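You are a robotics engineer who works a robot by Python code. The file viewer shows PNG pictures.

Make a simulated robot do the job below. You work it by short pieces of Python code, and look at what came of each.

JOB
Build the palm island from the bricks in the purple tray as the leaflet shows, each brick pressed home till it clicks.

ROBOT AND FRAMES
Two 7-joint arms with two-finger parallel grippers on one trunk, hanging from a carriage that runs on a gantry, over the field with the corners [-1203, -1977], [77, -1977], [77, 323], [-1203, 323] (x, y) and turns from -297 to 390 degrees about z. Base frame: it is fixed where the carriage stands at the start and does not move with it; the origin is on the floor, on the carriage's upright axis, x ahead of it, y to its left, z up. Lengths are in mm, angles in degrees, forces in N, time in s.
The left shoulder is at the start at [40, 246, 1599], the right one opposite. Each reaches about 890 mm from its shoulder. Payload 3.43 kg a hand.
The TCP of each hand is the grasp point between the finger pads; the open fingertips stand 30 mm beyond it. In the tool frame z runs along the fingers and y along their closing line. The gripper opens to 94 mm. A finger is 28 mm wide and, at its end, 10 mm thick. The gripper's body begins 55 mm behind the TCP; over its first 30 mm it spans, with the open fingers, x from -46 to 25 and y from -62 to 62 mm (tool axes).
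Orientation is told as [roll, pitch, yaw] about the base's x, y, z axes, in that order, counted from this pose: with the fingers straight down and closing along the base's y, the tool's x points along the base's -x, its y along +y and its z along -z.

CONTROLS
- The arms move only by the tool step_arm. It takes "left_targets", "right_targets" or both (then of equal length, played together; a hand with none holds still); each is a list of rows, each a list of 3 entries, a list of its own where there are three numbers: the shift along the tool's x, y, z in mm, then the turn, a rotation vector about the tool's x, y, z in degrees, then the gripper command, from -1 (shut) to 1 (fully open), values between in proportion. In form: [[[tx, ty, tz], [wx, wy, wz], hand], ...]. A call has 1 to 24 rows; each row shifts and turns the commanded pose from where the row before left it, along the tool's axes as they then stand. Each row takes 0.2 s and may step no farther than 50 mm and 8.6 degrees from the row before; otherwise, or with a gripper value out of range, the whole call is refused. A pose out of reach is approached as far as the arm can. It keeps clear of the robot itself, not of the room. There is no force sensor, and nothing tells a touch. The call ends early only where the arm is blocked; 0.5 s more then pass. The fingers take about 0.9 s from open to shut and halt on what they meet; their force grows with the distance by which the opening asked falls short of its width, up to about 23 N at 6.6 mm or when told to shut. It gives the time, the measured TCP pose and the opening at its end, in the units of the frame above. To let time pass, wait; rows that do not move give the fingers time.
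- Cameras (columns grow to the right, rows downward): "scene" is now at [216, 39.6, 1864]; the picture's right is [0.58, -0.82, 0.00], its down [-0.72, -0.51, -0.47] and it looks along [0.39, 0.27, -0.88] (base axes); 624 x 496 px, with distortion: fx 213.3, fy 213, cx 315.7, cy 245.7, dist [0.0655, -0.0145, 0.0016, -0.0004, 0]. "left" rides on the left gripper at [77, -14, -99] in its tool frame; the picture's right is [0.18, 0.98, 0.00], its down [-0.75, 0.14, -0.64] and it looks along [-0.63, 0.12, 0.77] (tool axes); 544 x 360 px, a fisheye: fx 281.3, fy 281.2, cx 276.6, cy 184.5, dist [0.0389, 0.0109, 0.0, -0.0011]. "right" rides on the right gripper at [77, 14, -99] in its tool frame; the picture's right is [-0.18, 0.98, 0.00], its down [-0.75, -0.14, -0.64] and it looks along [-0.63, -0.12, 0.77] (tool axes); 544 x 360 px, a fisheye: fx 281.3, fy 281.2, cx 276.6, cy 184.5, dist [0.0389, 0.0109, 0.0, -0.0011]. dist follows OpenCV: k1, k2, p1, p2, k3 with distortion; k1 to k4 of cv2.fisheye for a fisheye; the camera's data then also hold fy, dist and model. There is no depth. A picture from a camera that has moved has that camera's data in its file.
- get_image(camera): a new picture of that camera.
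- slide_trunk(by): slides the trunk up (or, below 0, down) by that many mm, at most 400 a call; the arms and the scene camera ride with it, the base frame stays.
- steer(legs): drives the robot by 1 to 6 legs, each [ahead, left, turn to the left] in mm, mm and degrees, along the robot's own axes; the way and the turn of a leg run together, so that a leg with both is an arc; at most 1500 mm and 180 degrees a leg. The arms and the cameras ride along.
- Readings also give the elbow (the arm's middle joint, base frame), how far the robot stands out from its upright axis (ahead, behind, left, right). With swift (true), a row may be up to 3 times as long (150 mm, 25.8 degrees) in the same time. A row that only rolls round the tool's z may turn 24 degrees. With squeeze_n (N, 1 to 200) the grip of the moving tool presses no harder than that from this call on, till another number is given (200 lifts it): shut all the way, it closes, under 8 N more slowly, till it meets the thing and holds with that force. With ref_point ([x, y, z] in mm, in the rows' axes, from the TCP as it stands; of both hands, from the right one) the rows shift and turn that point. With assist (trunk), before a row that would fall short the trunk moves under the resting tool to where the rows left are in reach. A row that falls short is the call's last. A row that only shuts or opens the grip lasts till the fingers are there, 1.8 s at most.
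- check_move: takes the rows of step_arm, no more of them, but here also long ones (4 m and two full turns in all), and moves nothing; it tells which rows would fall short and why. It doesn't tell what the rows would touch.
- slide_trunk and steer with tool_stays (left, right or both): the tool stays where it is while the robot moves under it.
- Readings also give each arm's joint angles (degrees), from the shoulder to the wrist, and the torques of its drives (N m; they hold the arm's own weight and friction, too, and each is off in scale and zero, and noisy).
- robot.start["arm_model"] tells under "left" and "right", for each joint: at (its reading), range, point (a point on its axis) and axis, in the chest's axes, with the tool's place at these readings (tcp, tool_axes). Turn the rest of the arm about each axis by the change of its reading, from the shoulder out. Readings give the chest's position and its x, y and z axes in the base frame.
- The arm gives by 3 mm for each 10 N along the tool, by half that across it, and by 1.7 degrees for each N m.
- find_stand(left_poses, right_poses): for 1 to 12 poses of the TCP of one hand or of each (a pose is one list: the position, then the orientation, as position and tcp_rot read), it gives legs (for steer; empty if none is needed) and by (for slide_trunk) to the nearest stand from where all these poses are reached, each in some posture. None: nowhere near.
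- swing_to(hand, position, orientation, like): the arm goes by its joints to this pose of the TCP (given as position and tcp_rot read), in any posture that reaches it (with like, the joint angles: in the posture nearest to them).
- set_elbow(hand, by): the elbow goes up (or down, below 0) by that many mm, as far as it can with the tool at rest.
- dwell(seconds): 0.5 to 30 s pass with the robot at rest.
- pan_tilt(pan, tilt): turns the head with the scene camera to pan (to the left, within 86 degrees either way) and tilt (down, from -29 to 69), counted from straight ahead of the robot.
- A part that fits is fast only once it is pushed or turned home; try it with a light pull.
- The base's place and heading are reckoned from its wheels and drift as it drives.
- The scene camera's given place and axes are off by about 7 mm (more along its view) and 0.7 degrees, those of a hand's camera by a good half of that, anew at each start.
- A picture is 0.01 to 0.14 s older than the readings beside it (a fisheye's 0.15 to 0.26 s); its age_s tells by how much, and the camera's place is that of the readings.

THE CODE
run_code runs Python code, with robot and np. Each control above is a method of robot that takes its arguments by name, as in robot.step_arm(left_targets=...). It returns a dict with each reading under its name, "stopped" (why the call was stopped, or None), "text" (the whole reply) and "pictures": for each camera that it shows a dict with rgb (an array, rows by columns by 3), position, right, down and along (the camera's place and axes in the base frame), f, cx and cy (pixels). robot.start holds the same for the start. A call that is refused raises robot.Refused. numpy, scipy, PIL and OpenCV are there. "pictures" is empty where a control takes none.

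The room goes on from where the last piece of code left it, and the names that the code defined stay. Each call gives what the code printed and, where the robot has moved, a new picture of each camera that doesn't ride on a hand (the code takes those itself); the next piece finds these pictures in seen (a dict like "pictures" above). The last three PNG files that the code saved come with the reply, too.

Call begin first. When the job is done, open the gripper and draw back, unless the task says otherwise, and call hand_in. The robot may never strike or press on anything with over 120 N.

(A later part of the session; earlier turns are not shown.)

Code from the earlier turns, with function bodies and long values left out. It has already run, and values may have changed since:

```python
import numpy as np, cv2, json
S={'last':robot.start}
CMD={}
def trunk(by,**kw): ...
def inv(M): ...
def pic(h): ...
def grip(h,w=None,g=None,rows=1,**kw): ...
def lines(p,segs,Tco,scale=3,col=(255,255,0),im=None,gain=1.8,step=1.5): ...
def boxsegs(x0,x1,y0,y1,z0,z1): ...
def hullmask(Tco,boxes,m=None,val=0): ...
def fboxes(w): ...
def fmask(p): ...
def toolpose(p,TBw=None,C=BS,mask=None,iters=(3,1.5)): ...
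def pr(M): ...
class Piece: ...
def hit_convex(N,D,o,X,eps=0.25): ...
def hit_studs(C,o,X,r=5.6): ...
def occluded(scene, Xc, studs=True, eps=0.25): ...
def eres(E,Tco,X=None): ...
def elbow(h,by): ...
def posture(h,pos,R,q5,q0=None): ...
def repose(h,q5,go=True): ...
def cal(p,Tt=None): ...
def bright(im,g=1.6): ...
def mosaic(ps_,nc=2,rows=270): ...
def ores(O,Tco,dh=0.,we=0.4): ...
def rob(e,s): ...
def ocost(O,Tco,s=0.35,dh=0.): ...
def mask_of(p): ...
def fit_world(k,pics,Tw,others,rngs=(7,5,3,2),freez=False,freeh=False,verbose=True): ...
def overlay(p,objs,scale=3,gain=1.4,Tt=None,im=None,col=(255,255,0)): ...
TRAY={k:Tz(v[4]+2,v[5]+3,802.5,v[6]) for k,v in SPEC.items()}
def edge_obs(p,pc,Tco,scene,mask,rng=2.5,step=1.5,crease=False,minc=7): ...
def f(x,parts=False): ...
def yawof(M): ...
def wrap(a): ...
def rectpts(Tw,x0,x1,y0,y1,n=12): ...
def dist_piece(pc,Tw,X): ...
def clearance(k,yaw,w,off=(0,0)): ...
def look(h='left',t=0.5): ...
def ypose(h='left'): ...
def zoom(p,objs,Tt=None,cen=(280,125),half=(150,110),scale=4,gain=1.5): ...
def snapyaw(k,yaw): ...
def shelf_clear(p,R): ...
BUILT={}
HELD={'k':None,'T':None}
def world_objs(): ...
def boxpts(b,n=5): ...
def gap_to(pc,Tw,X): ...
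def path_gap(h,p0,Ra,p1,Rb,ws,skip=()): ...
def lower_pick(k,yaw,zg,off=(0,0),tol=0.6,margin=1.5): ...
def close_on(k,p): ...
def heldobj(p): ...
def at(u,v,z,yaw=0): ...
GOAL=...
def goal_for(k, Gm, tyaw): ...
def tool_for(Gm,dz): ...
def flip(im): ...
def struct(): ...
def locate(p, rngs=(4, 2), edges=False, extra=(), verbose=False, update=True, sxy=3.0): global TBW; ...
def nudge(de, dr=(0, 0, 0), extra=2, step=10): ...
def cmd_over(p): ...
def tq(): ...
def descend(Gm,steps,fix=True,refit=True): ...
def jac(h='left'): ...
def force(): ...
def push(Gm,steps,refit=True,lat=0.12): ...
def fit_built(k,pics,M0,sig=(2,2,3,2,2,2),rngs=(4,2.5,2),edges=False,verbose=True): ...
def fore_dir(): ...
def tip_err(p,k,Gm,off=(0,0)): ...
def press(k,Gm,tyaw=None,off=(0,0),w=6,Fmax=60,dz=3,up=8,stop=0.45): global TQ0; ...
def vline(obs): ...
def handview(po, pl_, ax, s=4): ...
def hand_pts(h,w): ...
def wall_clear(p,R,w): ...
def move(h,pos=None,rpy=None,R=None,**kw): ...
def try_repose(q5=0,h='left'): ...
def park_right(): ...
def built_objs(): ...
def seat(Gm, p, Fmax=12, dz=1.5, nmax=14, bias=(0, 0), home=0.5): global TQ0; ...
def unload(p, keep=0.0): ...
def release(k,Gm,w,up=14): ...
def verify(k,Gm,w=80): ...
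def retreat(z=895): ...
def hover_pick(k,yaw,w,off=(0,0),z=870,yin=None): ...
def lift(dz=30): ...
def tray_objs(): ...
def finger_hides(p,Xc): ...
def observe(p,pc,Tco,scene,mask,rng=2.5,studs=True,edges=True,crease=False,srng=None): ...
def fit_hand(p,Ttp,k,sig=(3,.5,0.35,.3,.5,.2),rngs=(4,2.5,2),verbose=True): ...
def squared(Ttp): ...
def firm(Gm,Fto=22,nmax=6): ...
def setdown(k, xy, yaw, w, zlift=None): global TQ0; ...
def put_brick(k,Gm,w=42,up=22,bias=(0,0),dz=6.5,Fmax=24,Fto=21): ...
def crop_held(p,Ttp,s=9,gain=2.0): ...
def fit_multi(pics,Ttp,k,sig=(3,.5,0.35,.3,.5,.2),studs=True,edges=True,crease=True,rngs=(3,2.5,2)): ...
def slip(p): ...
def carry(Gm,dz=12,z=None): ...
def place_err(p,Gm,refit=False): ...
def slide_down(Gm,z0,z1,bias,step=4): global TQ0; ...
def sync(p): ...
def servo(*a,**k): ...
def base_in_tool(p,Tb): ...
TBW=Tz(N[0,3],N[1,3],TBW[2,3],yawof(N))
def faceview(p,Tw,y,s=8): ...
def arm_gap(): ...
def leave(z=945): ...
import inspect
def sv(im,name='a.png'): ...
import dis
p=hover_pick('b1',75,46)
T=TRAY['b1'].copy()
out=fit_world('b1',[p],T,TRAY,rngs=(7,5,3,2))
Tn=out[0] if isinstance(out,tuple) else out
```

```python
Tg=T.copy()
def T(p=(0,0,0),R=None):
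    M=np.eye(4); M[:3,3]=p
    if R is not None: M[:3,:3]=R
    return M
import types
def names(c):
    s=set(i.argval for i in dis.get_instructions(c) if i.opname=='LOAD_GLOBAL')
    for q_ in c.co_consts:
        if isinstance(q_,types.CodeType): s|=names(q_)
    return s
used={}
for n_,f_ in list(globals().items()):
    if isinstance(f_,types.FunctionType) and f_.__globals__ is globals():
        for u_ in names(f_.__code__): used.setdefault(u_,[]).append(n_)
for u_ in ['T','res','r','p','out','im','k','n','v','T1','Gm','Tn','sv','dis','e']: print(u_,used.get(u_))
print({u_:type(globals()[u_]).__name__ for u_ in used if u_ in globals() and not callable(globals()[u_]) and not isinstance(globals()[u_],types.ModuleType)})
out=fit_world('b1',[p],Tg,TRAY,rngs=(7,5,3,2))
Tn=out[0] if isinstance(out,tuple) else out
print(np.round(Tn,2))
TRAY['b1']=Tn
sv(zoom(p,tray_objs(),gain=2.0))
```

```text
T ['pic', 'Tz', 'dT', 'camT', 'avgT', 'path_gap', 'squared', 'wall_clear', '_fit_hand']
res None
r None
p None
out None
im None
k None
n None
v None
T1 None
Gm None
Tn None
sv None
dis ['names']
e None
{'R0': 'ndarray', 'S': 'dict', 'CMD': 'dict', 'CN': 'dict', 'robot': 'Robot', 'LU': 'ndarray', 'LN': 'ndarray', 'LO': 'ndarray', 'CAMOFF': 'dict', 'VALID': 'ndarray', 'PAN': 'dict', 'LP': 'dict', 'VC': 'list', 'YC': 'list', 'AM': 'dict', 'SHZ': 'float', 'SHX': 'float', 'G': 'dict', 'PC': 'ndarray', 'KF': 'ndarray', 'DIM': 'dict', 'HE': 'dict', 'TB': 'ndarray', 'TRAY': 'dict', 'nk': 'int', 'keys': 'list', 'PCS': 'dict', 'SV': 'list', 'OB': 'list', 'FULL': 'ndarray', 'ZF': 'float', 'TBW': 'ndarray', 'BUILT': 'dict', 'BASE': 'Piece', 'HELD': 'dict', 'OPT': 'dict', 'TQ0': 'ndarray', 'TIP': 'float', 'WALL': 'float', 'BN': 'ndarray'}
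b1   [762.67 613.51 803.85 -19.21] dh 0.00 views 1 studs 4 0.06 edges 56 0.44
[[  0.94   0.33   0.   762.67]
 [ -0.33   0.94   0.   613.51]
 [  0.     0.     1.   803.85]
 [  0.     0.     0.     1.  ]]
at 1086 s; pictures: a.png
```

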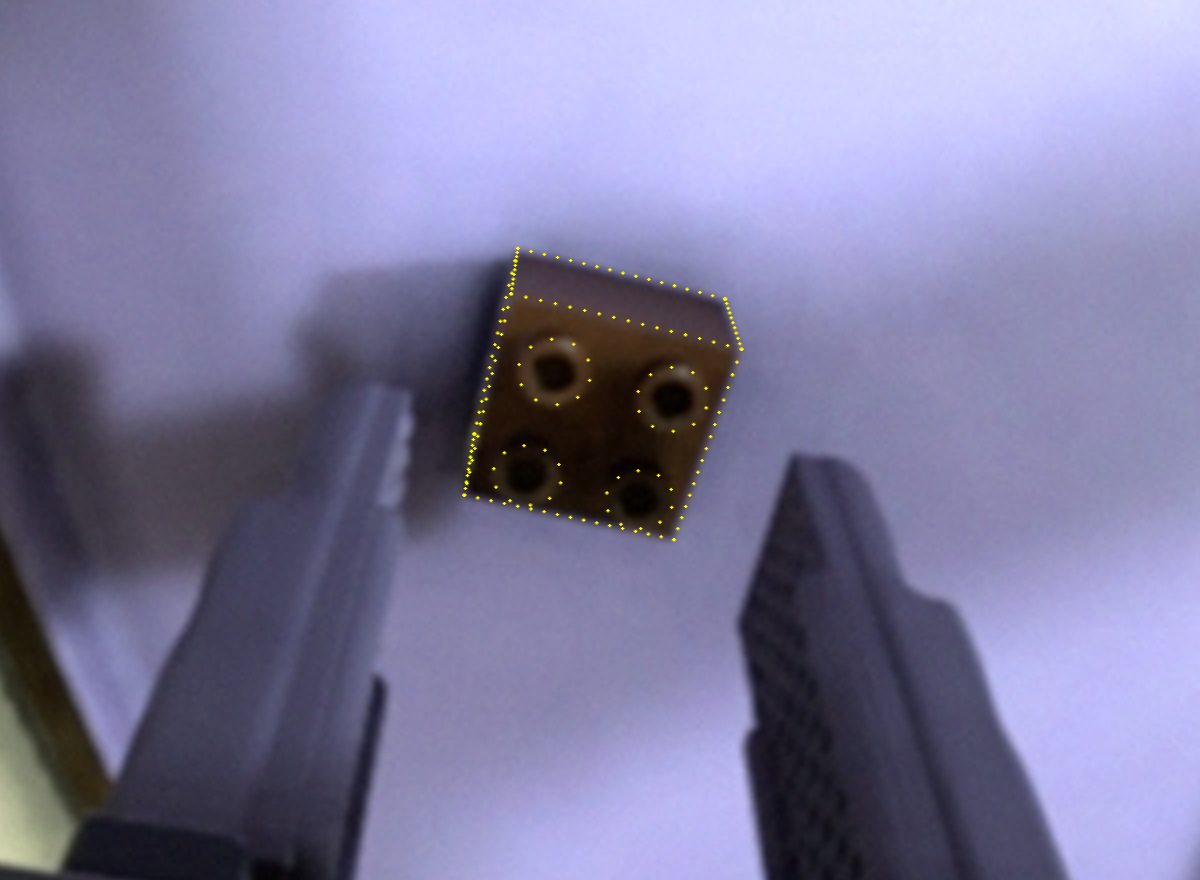

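```python
p=look()
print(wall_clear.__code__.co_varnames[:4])
p=hover_pick('b1',70.8,46)
p=lower_pick('b1',70.8,3.5)
p=close_on('b1',p)
lift(28)
p=look()
print(slip(p))
print(np.round(HELD['T'],2))
sv(crop_held(p,HELD['T'],s=7,gain=2.5))
```

```text
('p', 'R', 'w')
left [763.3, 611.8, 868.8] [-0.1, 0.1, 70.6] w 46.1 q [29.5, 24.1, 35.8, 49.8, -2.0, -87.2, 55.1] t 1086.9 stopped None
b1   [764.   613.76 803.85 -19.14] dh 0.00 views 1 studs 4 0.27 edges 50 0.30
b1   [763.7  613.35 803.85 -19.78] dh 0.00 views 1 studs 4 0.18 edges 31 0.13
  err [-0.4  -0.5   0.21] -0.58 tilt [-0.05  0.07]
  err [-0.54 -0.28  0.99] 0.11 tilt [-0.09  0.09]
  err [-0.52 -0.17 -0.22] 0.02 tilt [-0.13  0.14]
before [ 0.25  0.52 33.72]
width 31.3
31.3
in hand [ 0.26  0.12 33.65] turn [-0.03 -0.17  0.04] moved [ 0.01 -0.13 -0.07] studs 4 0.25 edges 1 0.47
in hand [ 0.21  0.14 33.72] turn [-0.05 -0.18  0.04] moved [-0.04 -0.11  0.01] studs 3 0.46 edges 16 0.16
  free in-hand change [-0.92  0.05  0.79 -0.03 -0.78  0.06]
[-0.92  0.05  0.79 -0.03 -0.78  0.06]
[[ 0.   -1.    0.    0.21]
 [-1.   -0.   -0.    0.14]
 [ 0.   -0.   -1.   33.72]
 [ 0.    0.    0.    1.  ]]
at 1096 s; pictures: scene, a.png
```

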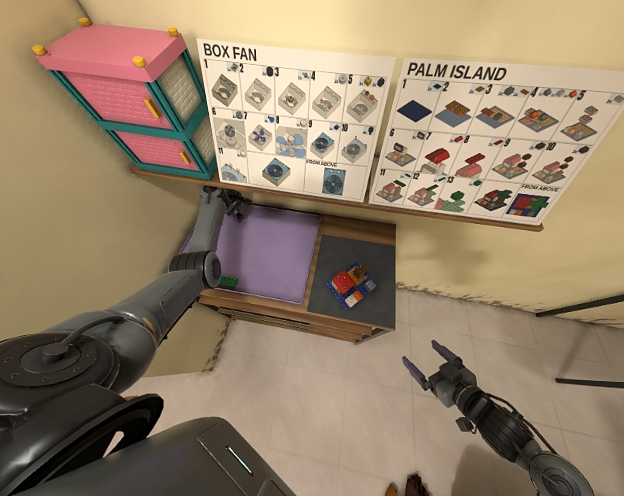

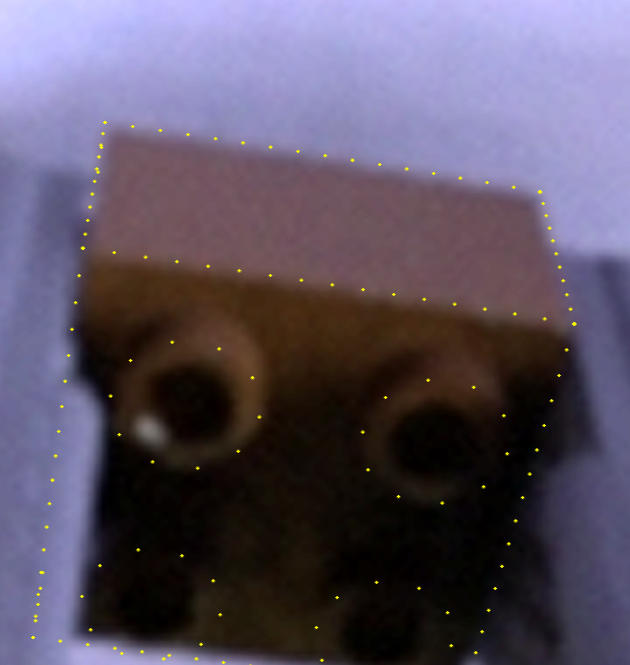

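```python
move('left',[630,560,866],[0,0,66],step=20,astep=3,quiet=True)
move('left',[600,420,866],[0,0,47],step=20,astep=3)
p=look(); print(slip(p))
trunk(85)
print(S['last']['left_position'])
p=look(); print(slip(p))
```

```text
left [599.9, 419.8, 865.1] [0.3, 0.1, 47.3] w 31.3 q [2.3, -0.8, 25.3, 99.2, -9.5, -101.3, 55.9] t 1100.4 stopped None
  free in-hand change [-0.93 -0.03  0.64 -0.02 -0.9   0.04]
[-0.93 -0.03  0.64 -0.02 -0.9   0.04]
trunk [60.6, 230.0, 1437.1]
[599.8, 420.1, 949.3]
  free in-hand change [-1.14  0.03  0.71  0.02 -1.09  0.03]
[-1.14  0.03  0.71  0.02 -1.09  0.03]
at 1103 s; pictures: scene
```

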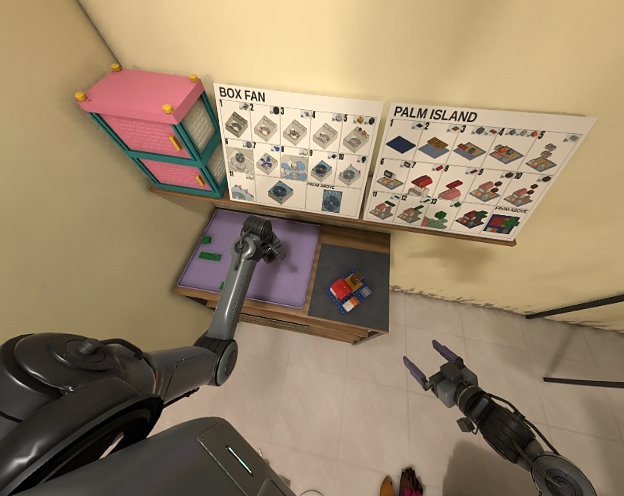

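```python
move('left',[595,240,952],[0,0,47],step=20,astep=3)
Gm=goal_for('b1',GOAL['B4'],90)
out=carry(Gm,12,z=955)
p=look(); print(slip(p))
sv(zoom(p,built_objs(),gain=1.6))
```

```text
left [593.5, 238.0, 952.8] [0.1, 0.2, 46.9] w 31.3 q [8.6, -1.1, -0.1, 92.0, -4.9, -100.7, 76.5] t 1105.4 stopped None
left [604.6, 66.2, 918.6] [-0.3, -0.1, 46.8] w 31.3 q [27.3, -8.6, -16.1, 58.9, 2.3, -87.1, 87.3] t 1107.6 stopped None
in hand [ 0.31  0.13 33.71] turn [-0.03 -0.25  0.02] moved [ 0.06 -0.12 -0.  ] studs 4 0.40 edges 20 0.09
  free in-hand change [-0.23 -0.1  -0.02  0.01 -0.75  0.02]
locate n 33 rms 0.17 d [ 0.56 -1.   -0.57  0.   -0.   -0.06] sd [0.12 0.14 0.17 0.07]
  free in-hand change [-0.3  -0.03 -0.01  0.01 -0.79  0.  ]
[-0.3  -0.03 -0.01  0.01 -0.79  0.  ]
at 1109 s; pictures: scene, a.png
```

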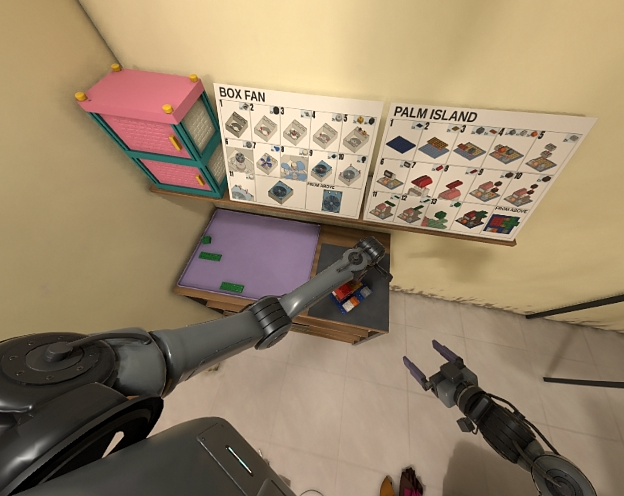

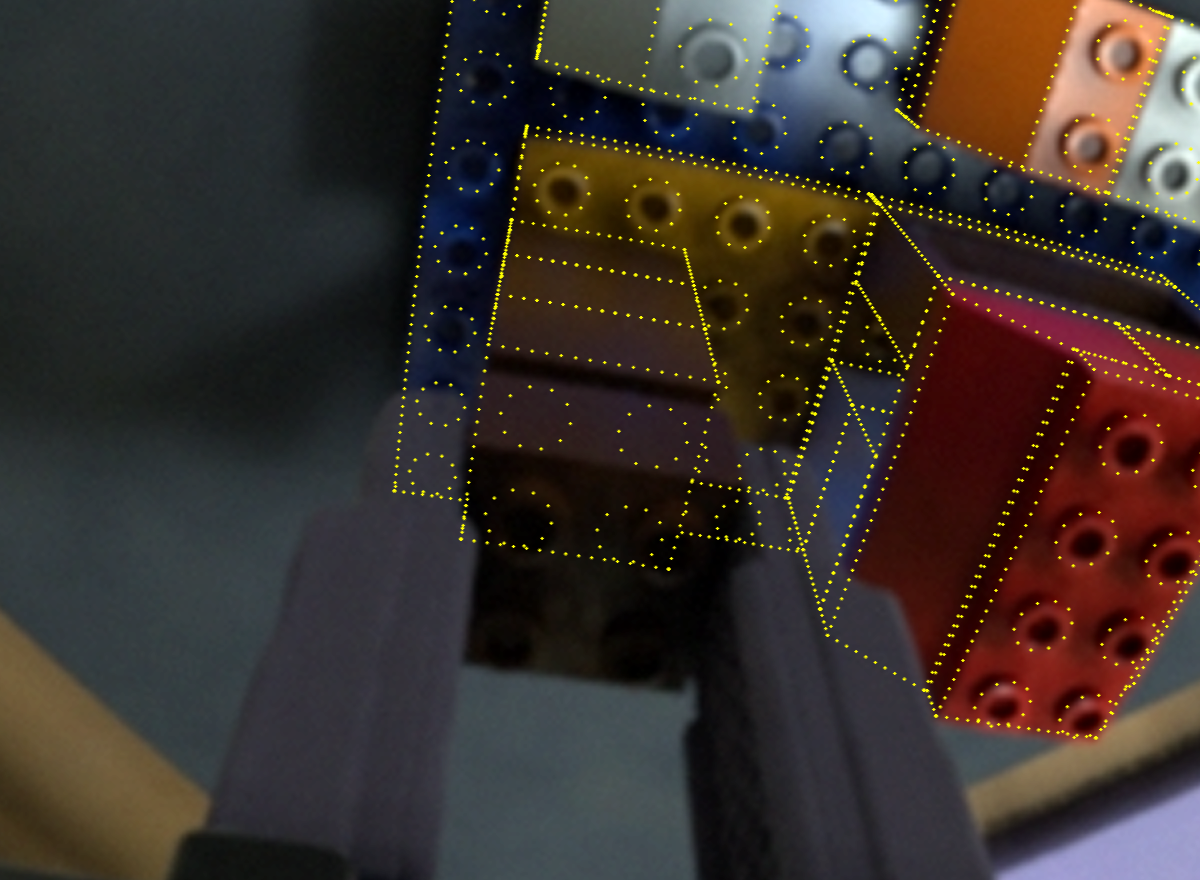

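```python
out=put_brick('b1',Gm,w=42,up=24,Fmax=22,Fto=19)
print(np.round(TBW[:3,3],1))
```

```text
servo 0 e [ 0.71 -2.61 11.96] r [ 0.42 -0.24  0.06] n 33 rms 0.16
  servo 6 e [-0.62  0.03  6.31] r [-0.    0.04  0.05] n 33 rms 0.14
  resync [-0.93 -0.01  1.39]
  e [0.88 0.33 4.94] r [0.01 0.05 0.07] over -0.4 held [ 0.31  0.13 33.71] F [ 0.29  0.14 -2.5 ]
  e [ 0.2  -0.28  4.12] r [ 0.01 -0.08 -0.03] over -1.1 held [ 0.31  0.13 33.71] F [-0.53  0.55 -2.96]
  e [ 0.27 -0.33  4.02] r [-0.02 -0.06 -0.09] over -2.5 held [ 0.31  0.13 33.71] F [ 0.3   1.21 -4.69]
  e [ 0.28 -0.35  3.59] r [ 0.07 -0.07 -0.05] over -4.6 held [ 0.31  0.13 33.71] F [ 1.55  0.23 -9.45]
  e [ 0.37 -0.34  1.14] r [-0.03 -0.27 -0.07] over -4.6 held [ 0.31  0.13 33.71] F [ 1.08  0.51 -8.9 ]
  e [ 0.34 -0.3   0.97] r [ 0.09 -0.3  -0.06] over -6.9 held [ 0.31  0.13 33.71] F [  1.01   0.17 -13.01]
  e [ 0.31 -0.24  0.93] r [ 0.07 -0.27 -0.05] over -9.4 held [ 0.31  0.13 33.71] F [  1.59   0.96 -17.31]
  e [ 0.46 -0.39  0.82] r [ 0.14 -0.24 -0.09] over -11.8 held [ 0.31  0.13 33.71] F [  3.75   0.88 -24.39]
  rest force [-0.01 -0.04  1.81]
b1 offset [ 0.    0.    0.79  0.52  0.5  -0.  ] sd [0.05 0.05 0.63 0.85 0.33 0.05] studs 4 0.05
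  free fit [ 0.26  0.05  0.75  0.6  -0.09 -0.28]
[559.6  90.2 802.8]
at 1131 s; pictures: scene
```

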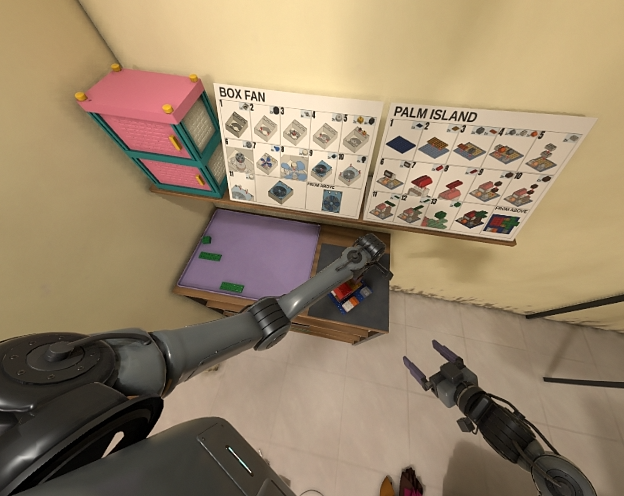

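```python
BUILT['b1']=Gm.copy(); TRAY.pop('b1',None)
move('left',[602,68,960],[0,0,47],step=25,quiet=True)
move('left',[595,260,955],[0,0,60],step=40,quiet=True)
move('left',[600,520,890],[0,0,90],step=40)
p=hover_pick('gp1',90.5,48)
sv(zoom(p,tray_objs(),half=(200,130),scale=3,gain=1.8))
```

```text
left [601.3, 518.6, 889.6] [-0.2, 0.3, 89.6] w 42.6 q [2.3, 1.4, 35.2, 88.5, 7.1, -90.9, 71.9] t 1134.8 stopped None
left [608.2, 728.5, 868.8] [-0.4, 0.3, 90.1] w 48.3 q [9.7, 17.7, 59.4, 63.3, -6.5, -83.2, 60.1] t 1137.1 stopped None
gp1  [606.67 728.31 803.85  90.46] dh 0.00 views 1 studs 12 0.15 edges 152 0.19
at 1138 s; pictures: scene, a.png
```

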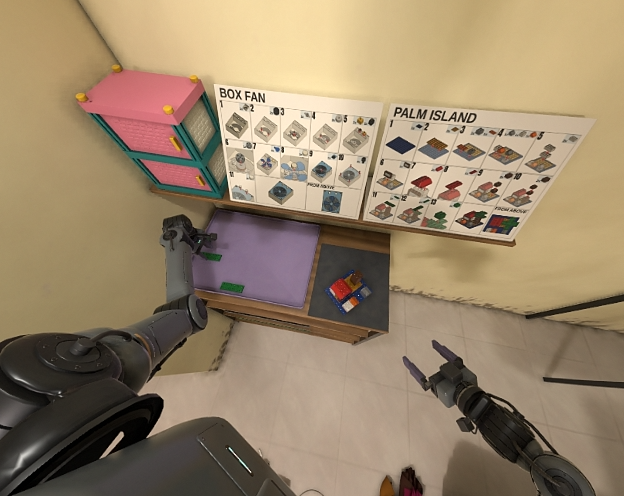

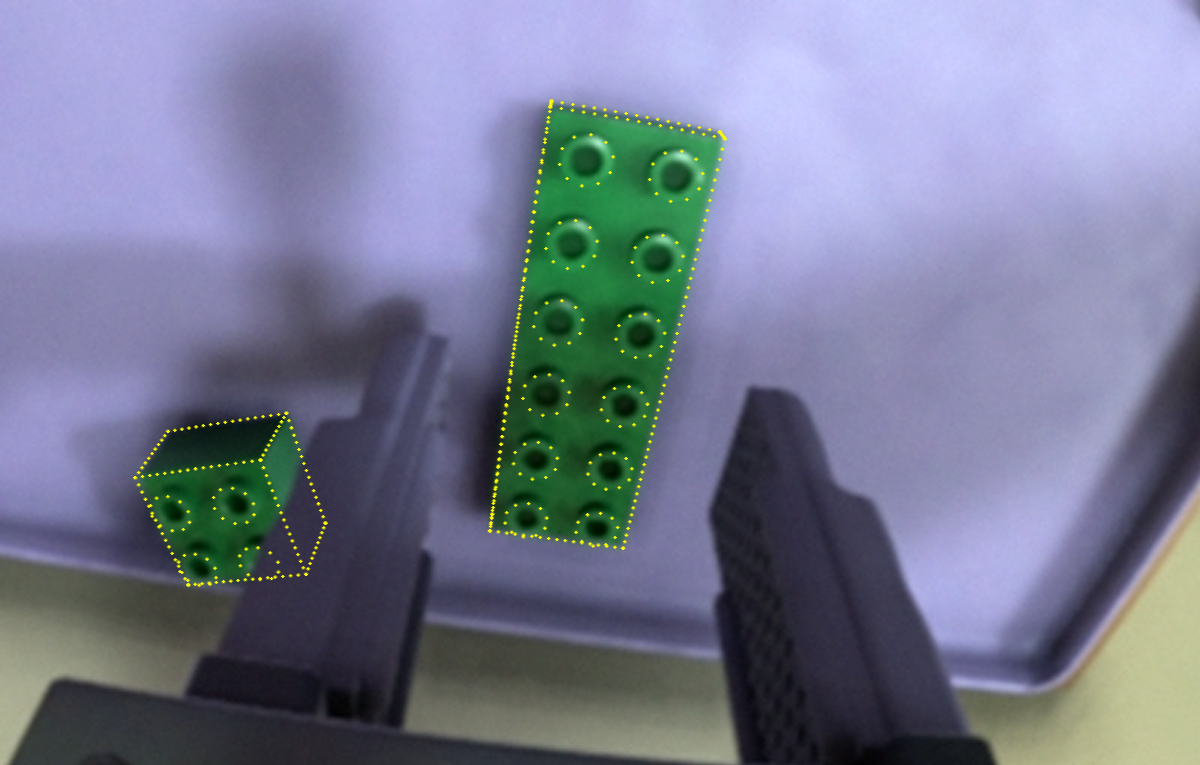

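```python
p=lower_pick('gp1',90.46,1.6)
p=close_on('gp1',p)
lift(12)
p=look()
print(slip(p))
print(np.round(HELD['T'],2))
sv(crop_held(p,HELD['T'],s=5,gain=2.0))
```

```text
gp1  [605.64 728.43 803.85  90.47] dh 0.00 views 1 studs 12 0.13 edges 137 0.18
  err [-2.28  0.52 -0.78] 0.24 tilt [-0.27  0.19]
  err [-0.01 -0.14  0.88] -0.26 tilt [-0.22  0.24]
  err [-0.25 -0.18 -0.36] 0.25 tilt [-0.26  0.14]
before [ 0.1   0.39 31.96]
width 31.0
31.0
in hand [ 0.06  0.28 32.13] turn [-0.   -0.31  0.01] moved [-0.04  0.03  0.17] studs 12 0.13 edges 71 0.14
in hand [ 0.12  0.27 32.06] turn [-0.01 -0.22 -0.02] moved [0.02 0.02 0.1 ] studs 12 0.18 edges 71 0.27
  free in-hand change [-0.16  0.05  0.36 -0.03 -0.42  0.01]
[-0.16  0.05  0.36 -0.03 -0.42  0.01]
[[-1.    0.    0.    0.12]
 [ 0.    1.   -0.    0.27]
 [-0.   -0.   -1.   32.06]
 [ 0.    0.    0.    1.  ]]
at 1146 s; pictures: scene, a.png
```

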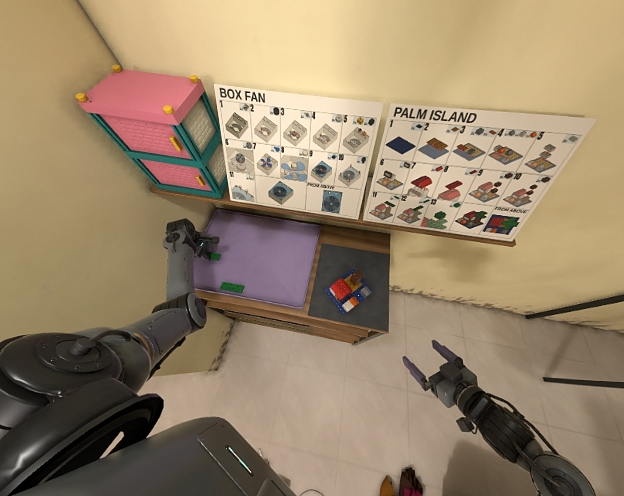

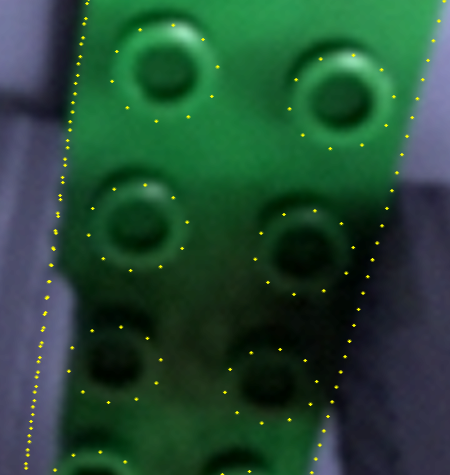

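```python
move('left',[600,380,853],[0,0,90],step=20,astep=3)
p=look(); print(slip(p))
move('left',[600,380,853],[0,0,25],step=20,astep=3)
p=look(); print(slip(p))
move('left',[600,380,853],[0,0,-43],step=20,astep=3)
p=look(); print(slip(p))
```

```text
left [599.2, 379.6, 851.1] [-0.3, 0.1, 90.1] w 31.0 q [3.2, -0.9, 15.0, 82.4, 17.2, -84.7, 82.6] t 1149.8 stopped None
  free in-hand change [-0.36  0.    0.58  0.06 -0.41  0.05]
[-0.36  0.    0.58  0.06 -0.41  0.05]
left [602.1, 378.2, 852.7] [-0.2, -0.1, 25.1] w 31.0 q [2.6, 2.1, 17.8, 82.0, -13.1, -84.7, 44.8] t 1155.0 stopped None
  free in-hand change [-0.27  0.03  0.54  0.   -0.6   0.13]
[-0.27  0.03  0.54  0.   -0.6   0.13]
left [602.5, 378.5, 852.7] [0.1, -0.2, -42.9] w 31.0 q [5.2, 8.5, 17.7, 76.9, -49.1, -81.4, 11.9] t 1160.4 stopped None
  free in-hand change [-0.32 -0.03  0.54 -0.12 -0.84  0.04]
[-0.32 -0.03  0.54 -0.12 -0.84  0.04]
at 1161 s; pictures: scene
```

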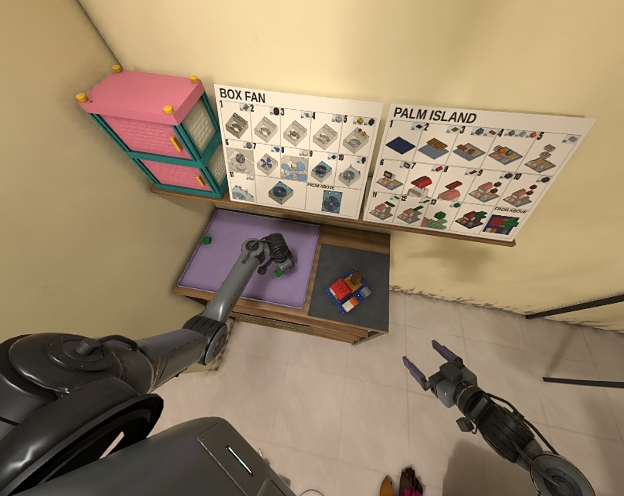

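```python
trunk(35)
move('left',[598,300,955],[0,0,-43],step=18,astep=3)
p=look(); print(slip(p))
Gm=goal_for('gp1',GOAL['gpA'],0)
print(np.round(Gm,2))
move('left',[603,100,955],[0,0,-43],step=18,astep=3)
out=carry(Gm,12,z=955)
p=look(); print(slip(p))
sv(zoom(p,built_objs(),half=(200,130),scale=3,gain=1.6))
```

```text
trunk [60.5, 229.1, 1473.2]
left [596.4, 299.5, 957.5] [0.0, -0.2, -43.0] w 31.0 q [9.3, -3.3, 19.9, 87.3, -52.8, -97.7, 15.0] t 1163.6 stopped None
  free in-hand change [-0.47 -0.02  0.73 -0.01 -1.05  0.07]
[-0.47 -0.02  0.73 -0.01 -1.05  0.07]
[[ 1.   0.   0.  48. ]
 [ 0.   1.   0.  16. ]
 [ 0.   0.   1.  88.6]
 [ 0.   0.   0.   1. ]]
left [603.1, 99.1, 954.6] [0.0, -0.1, -43.0] w 31.0 q [26.4, -3.7, -10.4, 61.9, -37.4, -87.9, 30.0] t 1166.9 stopped None
left [606.0, 68.0, 934.6] [0.1, -0.3, -43.6] w 31.0 q [32.0, -4.6, -16.4, 50.6, -32.2, -81.0, 29.3] t 1168.3 stopped None
in hand [ 0.31  0.14 31.79] turn [-0.09 -0.25  0.05] moved [ 0.21 -0.11 -0.17] studs 12 0.15 edges 47 0.27
  free in-hand change [ 0.24 -0.12 -0.25 -0.12 -0.25  0.07]
locate n 15 rms 0.10 d [ 0.3  -0.32  0.26  0.    0.    0.03] sd [0.26 0.18 0.39 0.21]
  free in-hand change [ 0.22 -0.12 -0.21 -0.13 -0.27  0.08]
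[ 0.22 -0.12 -0.21 -0.13 -0.27  0.08]
at 1169 s; pictures: scene, a.png
```

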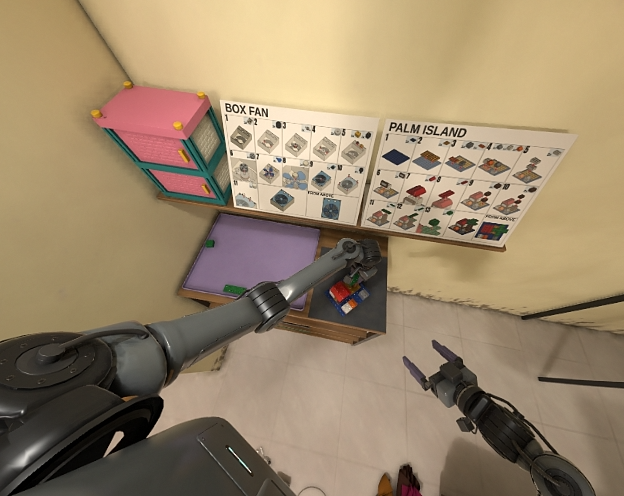

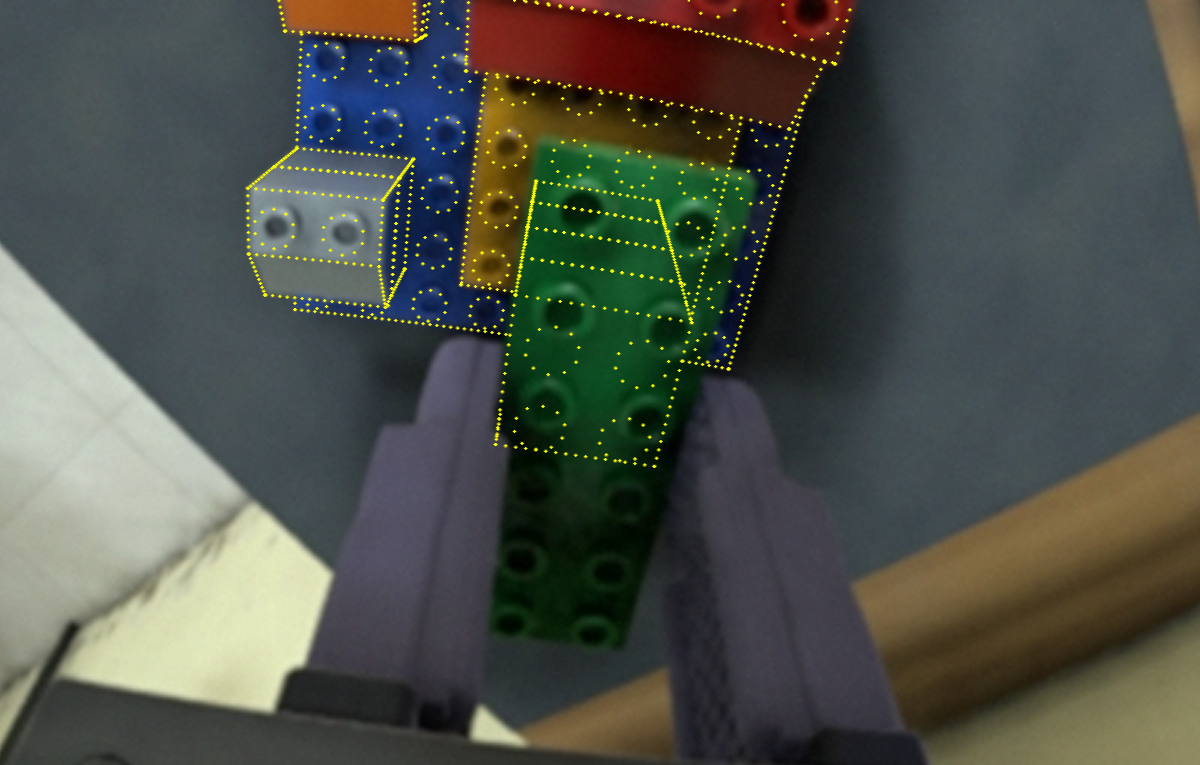

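```python
out=put_brick('gp1',Gm,w=44,up=24,Fmax=20,Fto=18)
print(np.round(TBW[:3,3],1))
p=look()
sv(zoom(p,built_objs(),half=(200,130),scale=3,gain=1.6))
```

```text
servo 0 e [ 0.99 -0.4  12.47] r [ 0.16 -0.5  -0.32] n 15 rms 0.09
  servo 6 e [-0.19  0.68  7.55] r [ 0.1  -0.01  0.05] n 13 rms 0.07
  resync [-0.42 -0.36  1.38]
  e [0.15 0.57 5.42] r [0.08 0.04 0.02] over 0.4 held [ 0.31  0.14 31.79] F [-0.18  0.17 -0.43]
  e [0.76 0.22 3.95] r [ 0.08  0.16 -0.03] over 0.3 held [ 0.31  0.14 31.79] F [ 0.65 -0.17 -0.48]
  e [0.74 0.17 3.41] r [ 0.11  0.16 -0.1 ] over -0.6 held [ 0.31  0.14 31.79] F [ 1.67  0.33 -4.01]
  e [0.86 0.24 2.86] r [ 0.03  0.05 -0.17] over -2.6 held [ 0.31  0.14 31.79] F [ 1.55  0.34 -8.14]
  e [0.43 0.28 1.57] r [ 0.09 -0.16 -0.1 ] over -3.8 held [ 0.31  0.14 31.79] F [-0.09 -0.25 -9.12]
  e [0.43 0.06 0.15] r [0.05 0.02 0.04] over -4.9 held [ 0.31  0.14 31.79] F [  1.63  -0.05 -13.27]
  firm e [0.3  0.09 0.08] over -8.0 held [ 0.31  0.14 31.79] F [  2.54   0.92 -17.78]
  firm e [ 0.42  0.15 -0.19] over -9.2 held [ 0.31  0.14 31.79] F [  4.66   1.52 -22.82]
  rest force [-2.13  0.34 -2.74]
gp1 offset [ 0.   -0.    0.48  0.41  0.38 -0.01] sd [0.05 0.05 0.17 0.42 0.29 0.05] studs 12 0.09
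  free fit [ 0.34 -0.02 -0.06  0.08 -0.03 -0.11]
[559.4  90.9 802.8]
at 1192 s; pictures: scene, a.png
```

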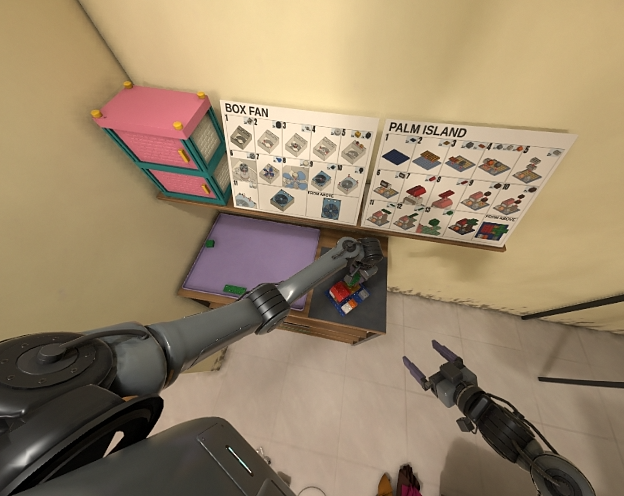

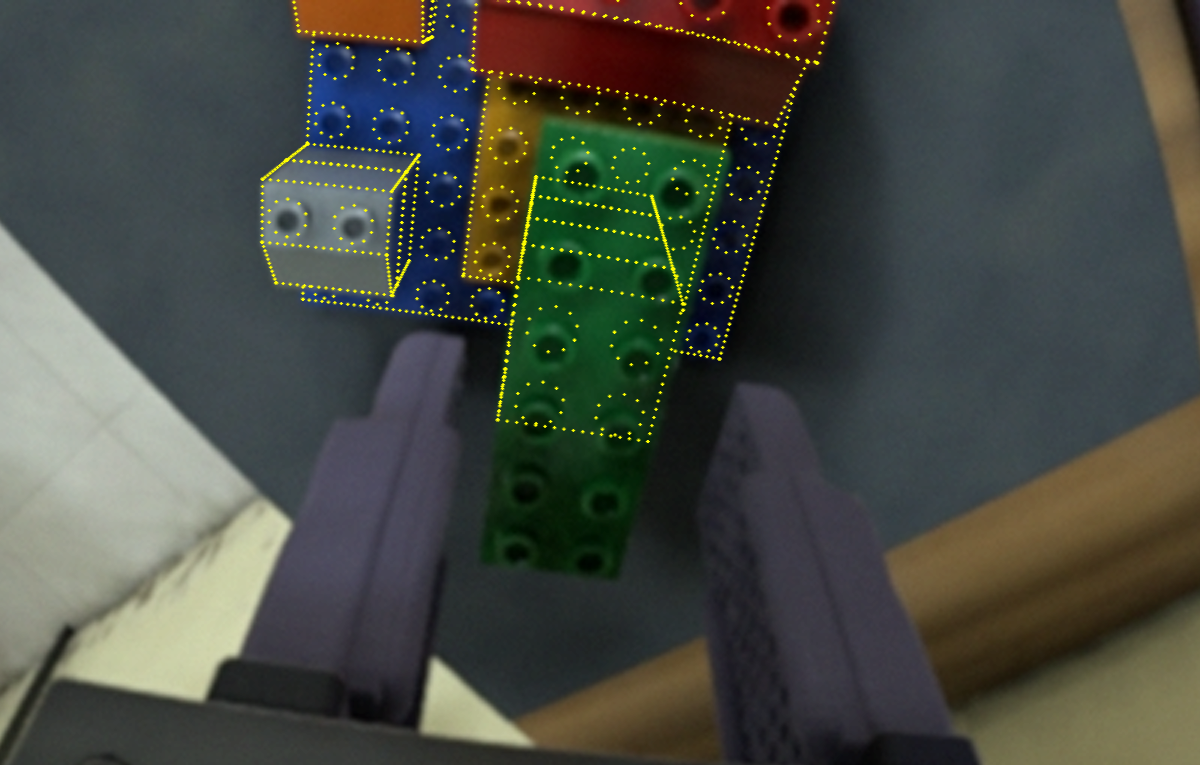

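```python
BUILT['gp1']=Gm.copy(); TRAY.pop('gp1',None)
move('left',[603,70,975],[0,0,-43],step=25,quiet=True)
move('left',[590,280,965],[0,0,10],step=40,quiet=True)
move('left',[540,480,890],[0,0,89],step=40)
p=hover_pick('gp2',89.4,31,z=862)
sv(zoom(p,tray_objs(),half=(200,130),scale=3,gain=1.8))
```

```text
left [539.7, 480.7, 887.6] [-0.1, -0.1, 88.9] w 44.1 q [-6.5, -4.4, 30.6, 93.9, 7.1, -85.8, 75.5] t 1197.4 stopped None
left [486.8, 579.1, 861.8] [0.3, 0.3, 89.4] w 31.0 q [-7.0, -7.5, 51.1, 91.7, -5.7, -81.6, 68.1] t 1199.2 stopped None
gp2  [485.99 578.67 803.85  89.44] dh 0.00 views 1 studs 12 0.10 edges 115 0.19
at 1200 s; pictures: scene, a.png
```

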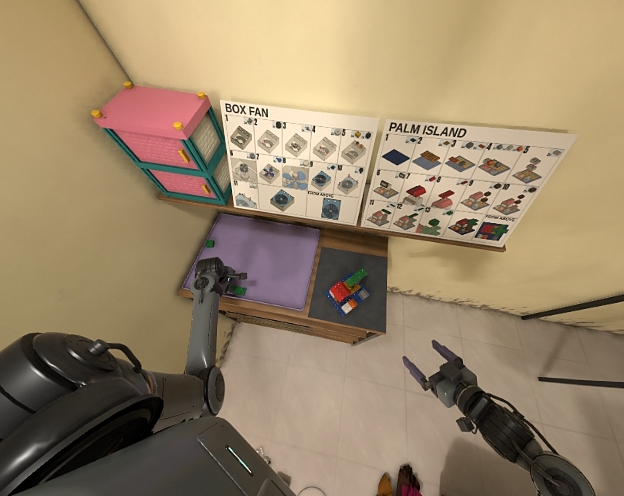

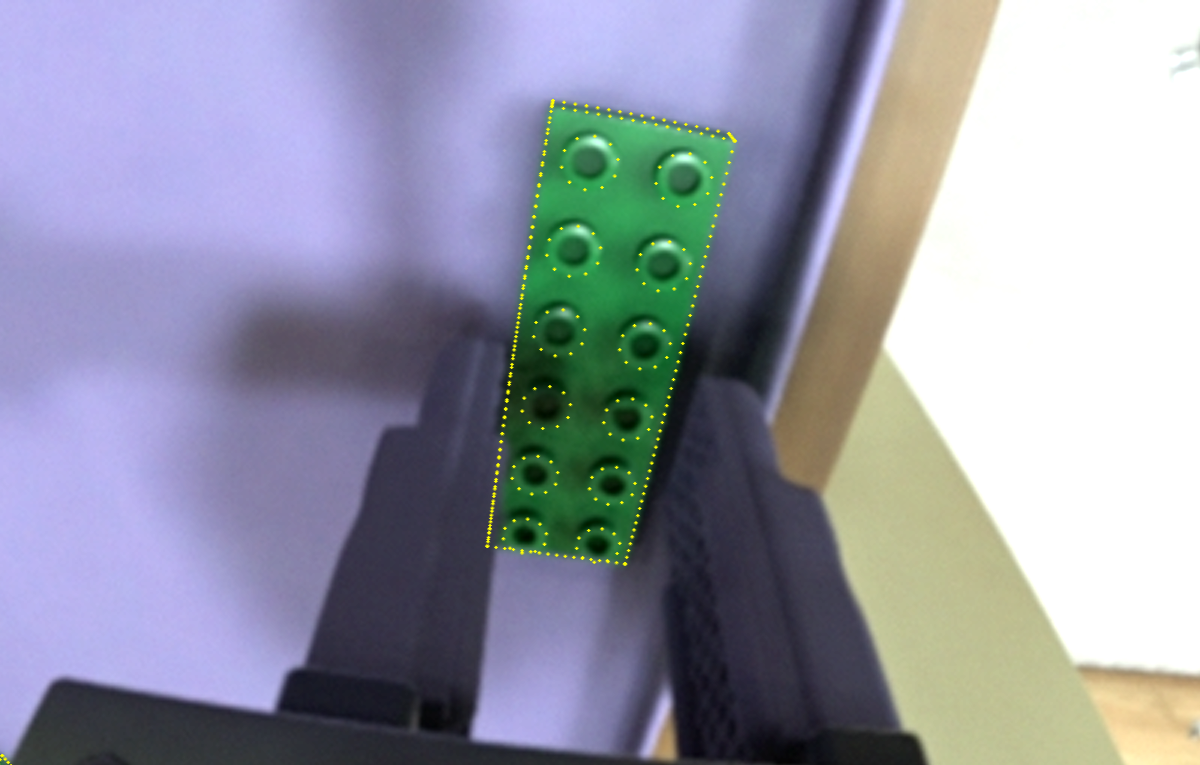

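```python
p=lower_pick('gp2',89.44,7.3,tol=0.5)
print(S['last']['left_position'], force())
p=look()
sv(zoom(p,tray_objs(),half=(130,100),scale=4,gain=1.8))
```

```text
Traceback (most recent call last):
  File "code132", line 2, in <module>
    p=lower_pick('gp2',89.44,7.3,tol=0.5)
  File "code43", line 16, in lower_pick
    move('left',[t[0],t[1],ZF+30+zg+1.],step=10,extra=2,quiet=True,margin=margin)
    ~~~~^^^^^^^^^^^^^^^^^^^^^^^^^^^^^^^^^^^^^^^^^^^^^^^^^^^^^^^^^^^^^^^^^^^^^^^^^
  File "code55", line 19, in move
    return _move2(h,p1,R=Rb,**kw)
  File "code42", line 44, in move
    if d<margin: raise RuntimeError('gap %.1f to %s'%(d,k))
                 ^^^^^^^^^^^^^^^^^^^^^^^^^^^^^^^^^^^^^^^^^^
RuntimeError: gap -0.5 to gp2
at 1200 s; pictures: scene
```

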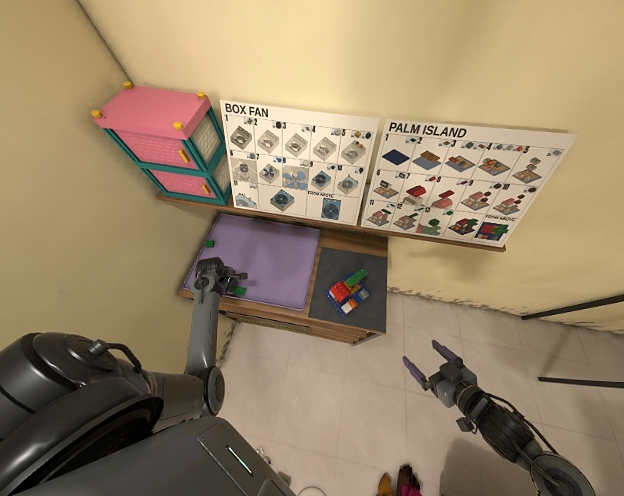

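```python
print(S['last']['left_position'], S['last']['left_gripper_width'])
p=lower_pick('gp2',89.44,7.3,tol=0.5,margin=-5)
print(S['last']['left_position'], force())
p=look()
sv(zoom(p,tray_objs(),half=(130,100),scale=4,gain=1.8))
```

```text
[487.9, 579.3, 861.5] 31.0
gp2  [485.54 578.67 803.85  89.38] dh 0.00 views 1 studs 12 0.11 edges 83 0.24
  err [-2.35 -0.85 -2.01] -0.02 tilt [0.11 0.13]
  err [-0.03  0.29  0.7 ] -0.04 tilt [0.11 0.11]
  err [-0.1   0.38  0.67] -0.06 tilt [0.12 0.12]
  err [-0.   -0.35 -1.11] -0.03 tilt [0.11 0.17]
  err [-0.06  0.38  0.57] -0.04 tilt [0.12 0.12]
[485.8, 577.5, 839.4] [-13.33   5.13  -2.35]
at 1207 s; pictures: scene, a.png
```

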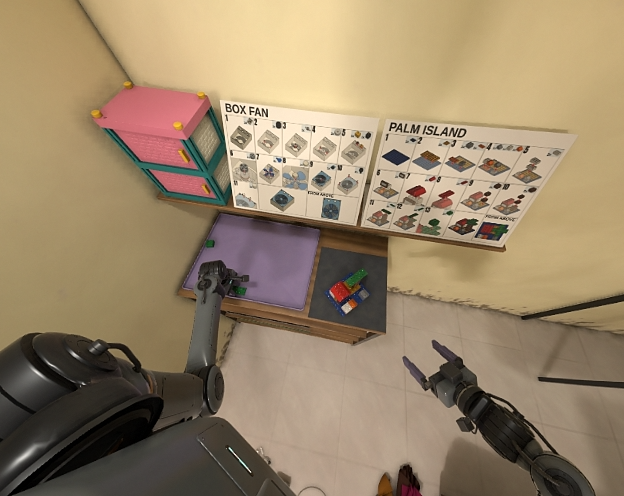

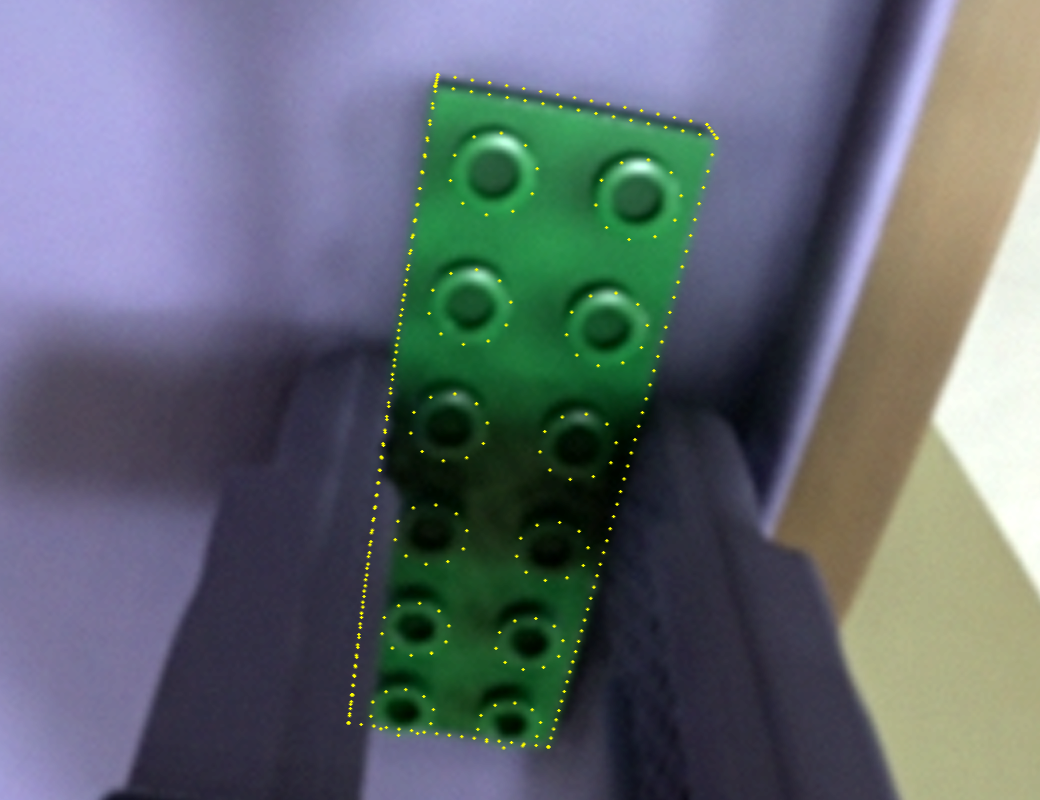

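```python
print([k_ for k_ in p.keys()])
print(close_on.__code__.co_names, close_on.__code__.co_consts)
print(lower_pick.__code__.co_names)
Tt=p['T'] if 'T' in p else None
print(np.round(Tt,2) if Tt is not None else None, CMD['left'][0])
```

```text
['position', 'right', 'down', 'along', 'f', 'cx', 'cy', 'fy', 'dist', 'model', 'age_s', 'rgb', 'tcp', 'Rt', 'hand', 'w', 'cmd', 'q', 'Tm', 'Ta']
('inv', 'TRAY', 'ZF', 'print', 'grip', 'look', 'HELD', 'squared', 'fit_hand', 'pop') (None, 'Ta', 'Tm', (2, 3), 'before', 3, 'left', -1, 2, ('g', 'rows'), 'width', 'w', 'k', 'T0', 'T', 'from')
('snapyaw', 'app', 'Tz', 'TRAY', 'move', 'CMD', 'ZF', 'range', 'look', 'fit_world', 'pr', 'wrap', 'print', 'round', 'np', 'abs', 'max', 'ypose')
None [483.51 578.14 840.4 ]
at 1207 s; pictures: none, as the robot has not moved
```

```python
print(np.round(inv(p['Ta'])@TRAY['gp2'],2)); print(np.round(inv(p['Tm'])@TRAY['gp2'],2))
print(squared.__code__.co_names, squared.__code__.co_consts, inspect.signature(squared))
```

```text
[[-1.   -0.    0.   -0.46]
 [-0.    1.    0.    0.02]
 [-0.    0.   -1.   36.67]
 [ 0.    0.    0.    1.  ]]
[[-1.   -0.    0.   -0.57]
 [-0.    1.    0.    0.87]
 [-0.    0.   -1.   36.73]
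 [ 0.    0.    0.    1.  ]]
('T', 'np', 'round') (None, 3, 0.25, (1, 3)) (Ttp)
at 1207 s; pictures: none, as the robot has not moved
```

```python
p=close_on('gp2',p)
lift(8)
p=look()
print(slip(p))
print(np.round(HELD['T'],2))
sv(zoom(p,[heldobj(p)] if False else [],half=(130,100),scale=4,gain=1.8))
```

```text
before [-0.46  0.02 36.73]
width 24.8
24.8
in hand [-0.54  0.32 36.91] turn [ 0.01 -0.04  0.02] moved [-0.08  0.07  0.18] studs 9 0.09 edges 61 0.14
in hand [-0.47  0.35 36.8 ] turn [0.03 0.13 0.1 ] moved [-0.02  0.1   0.07] studs 9 0.18 edges 61 0.21
  free in-hand change [-0.06  0.12  0.19  0.02  0.14  0.1 ]
[-0.06  0.12  0.19  0.02  0.14  0.1 ]
[[-1.   -0.   -0.   -0.47]
 [-0.    1.    0.    0.35]
 [ 0.    0.   -1.   36.8 ]
 [ 0.    0.    0.    1.  ]]
Traceback (most recent call last):
  File "code136", line 7, in <module>
    sv(zoom(p,[heldobj(p)] if False else [],half=(130,100),scale=4,gain=1.8))
       ~~~~^^^^^^^^^^^^^^^^^^^^^^^^^^^^^^^^^^^^^^^^^^^^^^^^^^^^^^^^^^^^^^^^^
  File "code41", line 6, in zoom
    im=overlay(p,objs,scale,gain,Tt); x0=max(0,cen[0]-half[0]);y0=max(0,cen[1]-half[1])
  File "code37", line 64, in overlay
    return draw(p,pj(np.vstack(pts)),scale,col,im,gain)
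                     ~~~~~~~~~^^^^^
ValueError: need at least one array to concatenate
at 1210 s; pictures: scene
```

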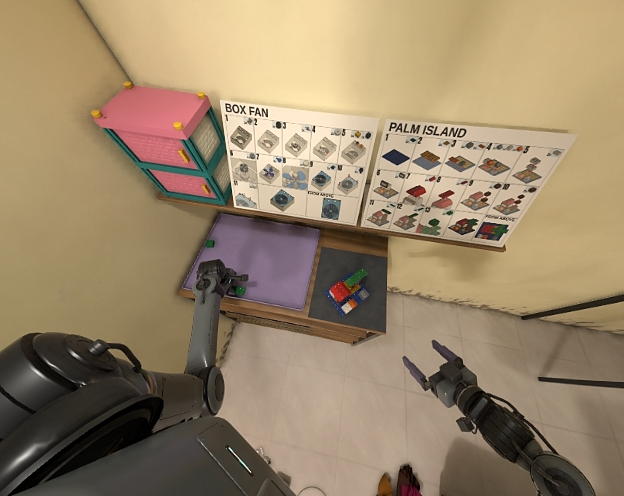

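```python
move('left',[520,570,856],[0,0,89.4],step=8,astep=3,quiet=True)
move('left',[590,380,856],[0,0,47],step=15,astep=3)
p=look(); print(slip(p))
sv(crop_held(p,HELD['T'],s=5,gain=2.0))
```

```text
left [591.5, 381.7, 856.2] [-0.1, -0.1, 46.5] w 24.7 q [1.8, 1.9, 16.6, 77.9, -7.2, -79.9, 61.6] t 1215.2 stopped None
  free in-hand change [-0.24  0.11  0.43  0.06 -0.28  0.15]
[-0.24  0.11  0.43  0.06 -0.28  0.15]
at 1216 s; pictures: scene, a.png
```

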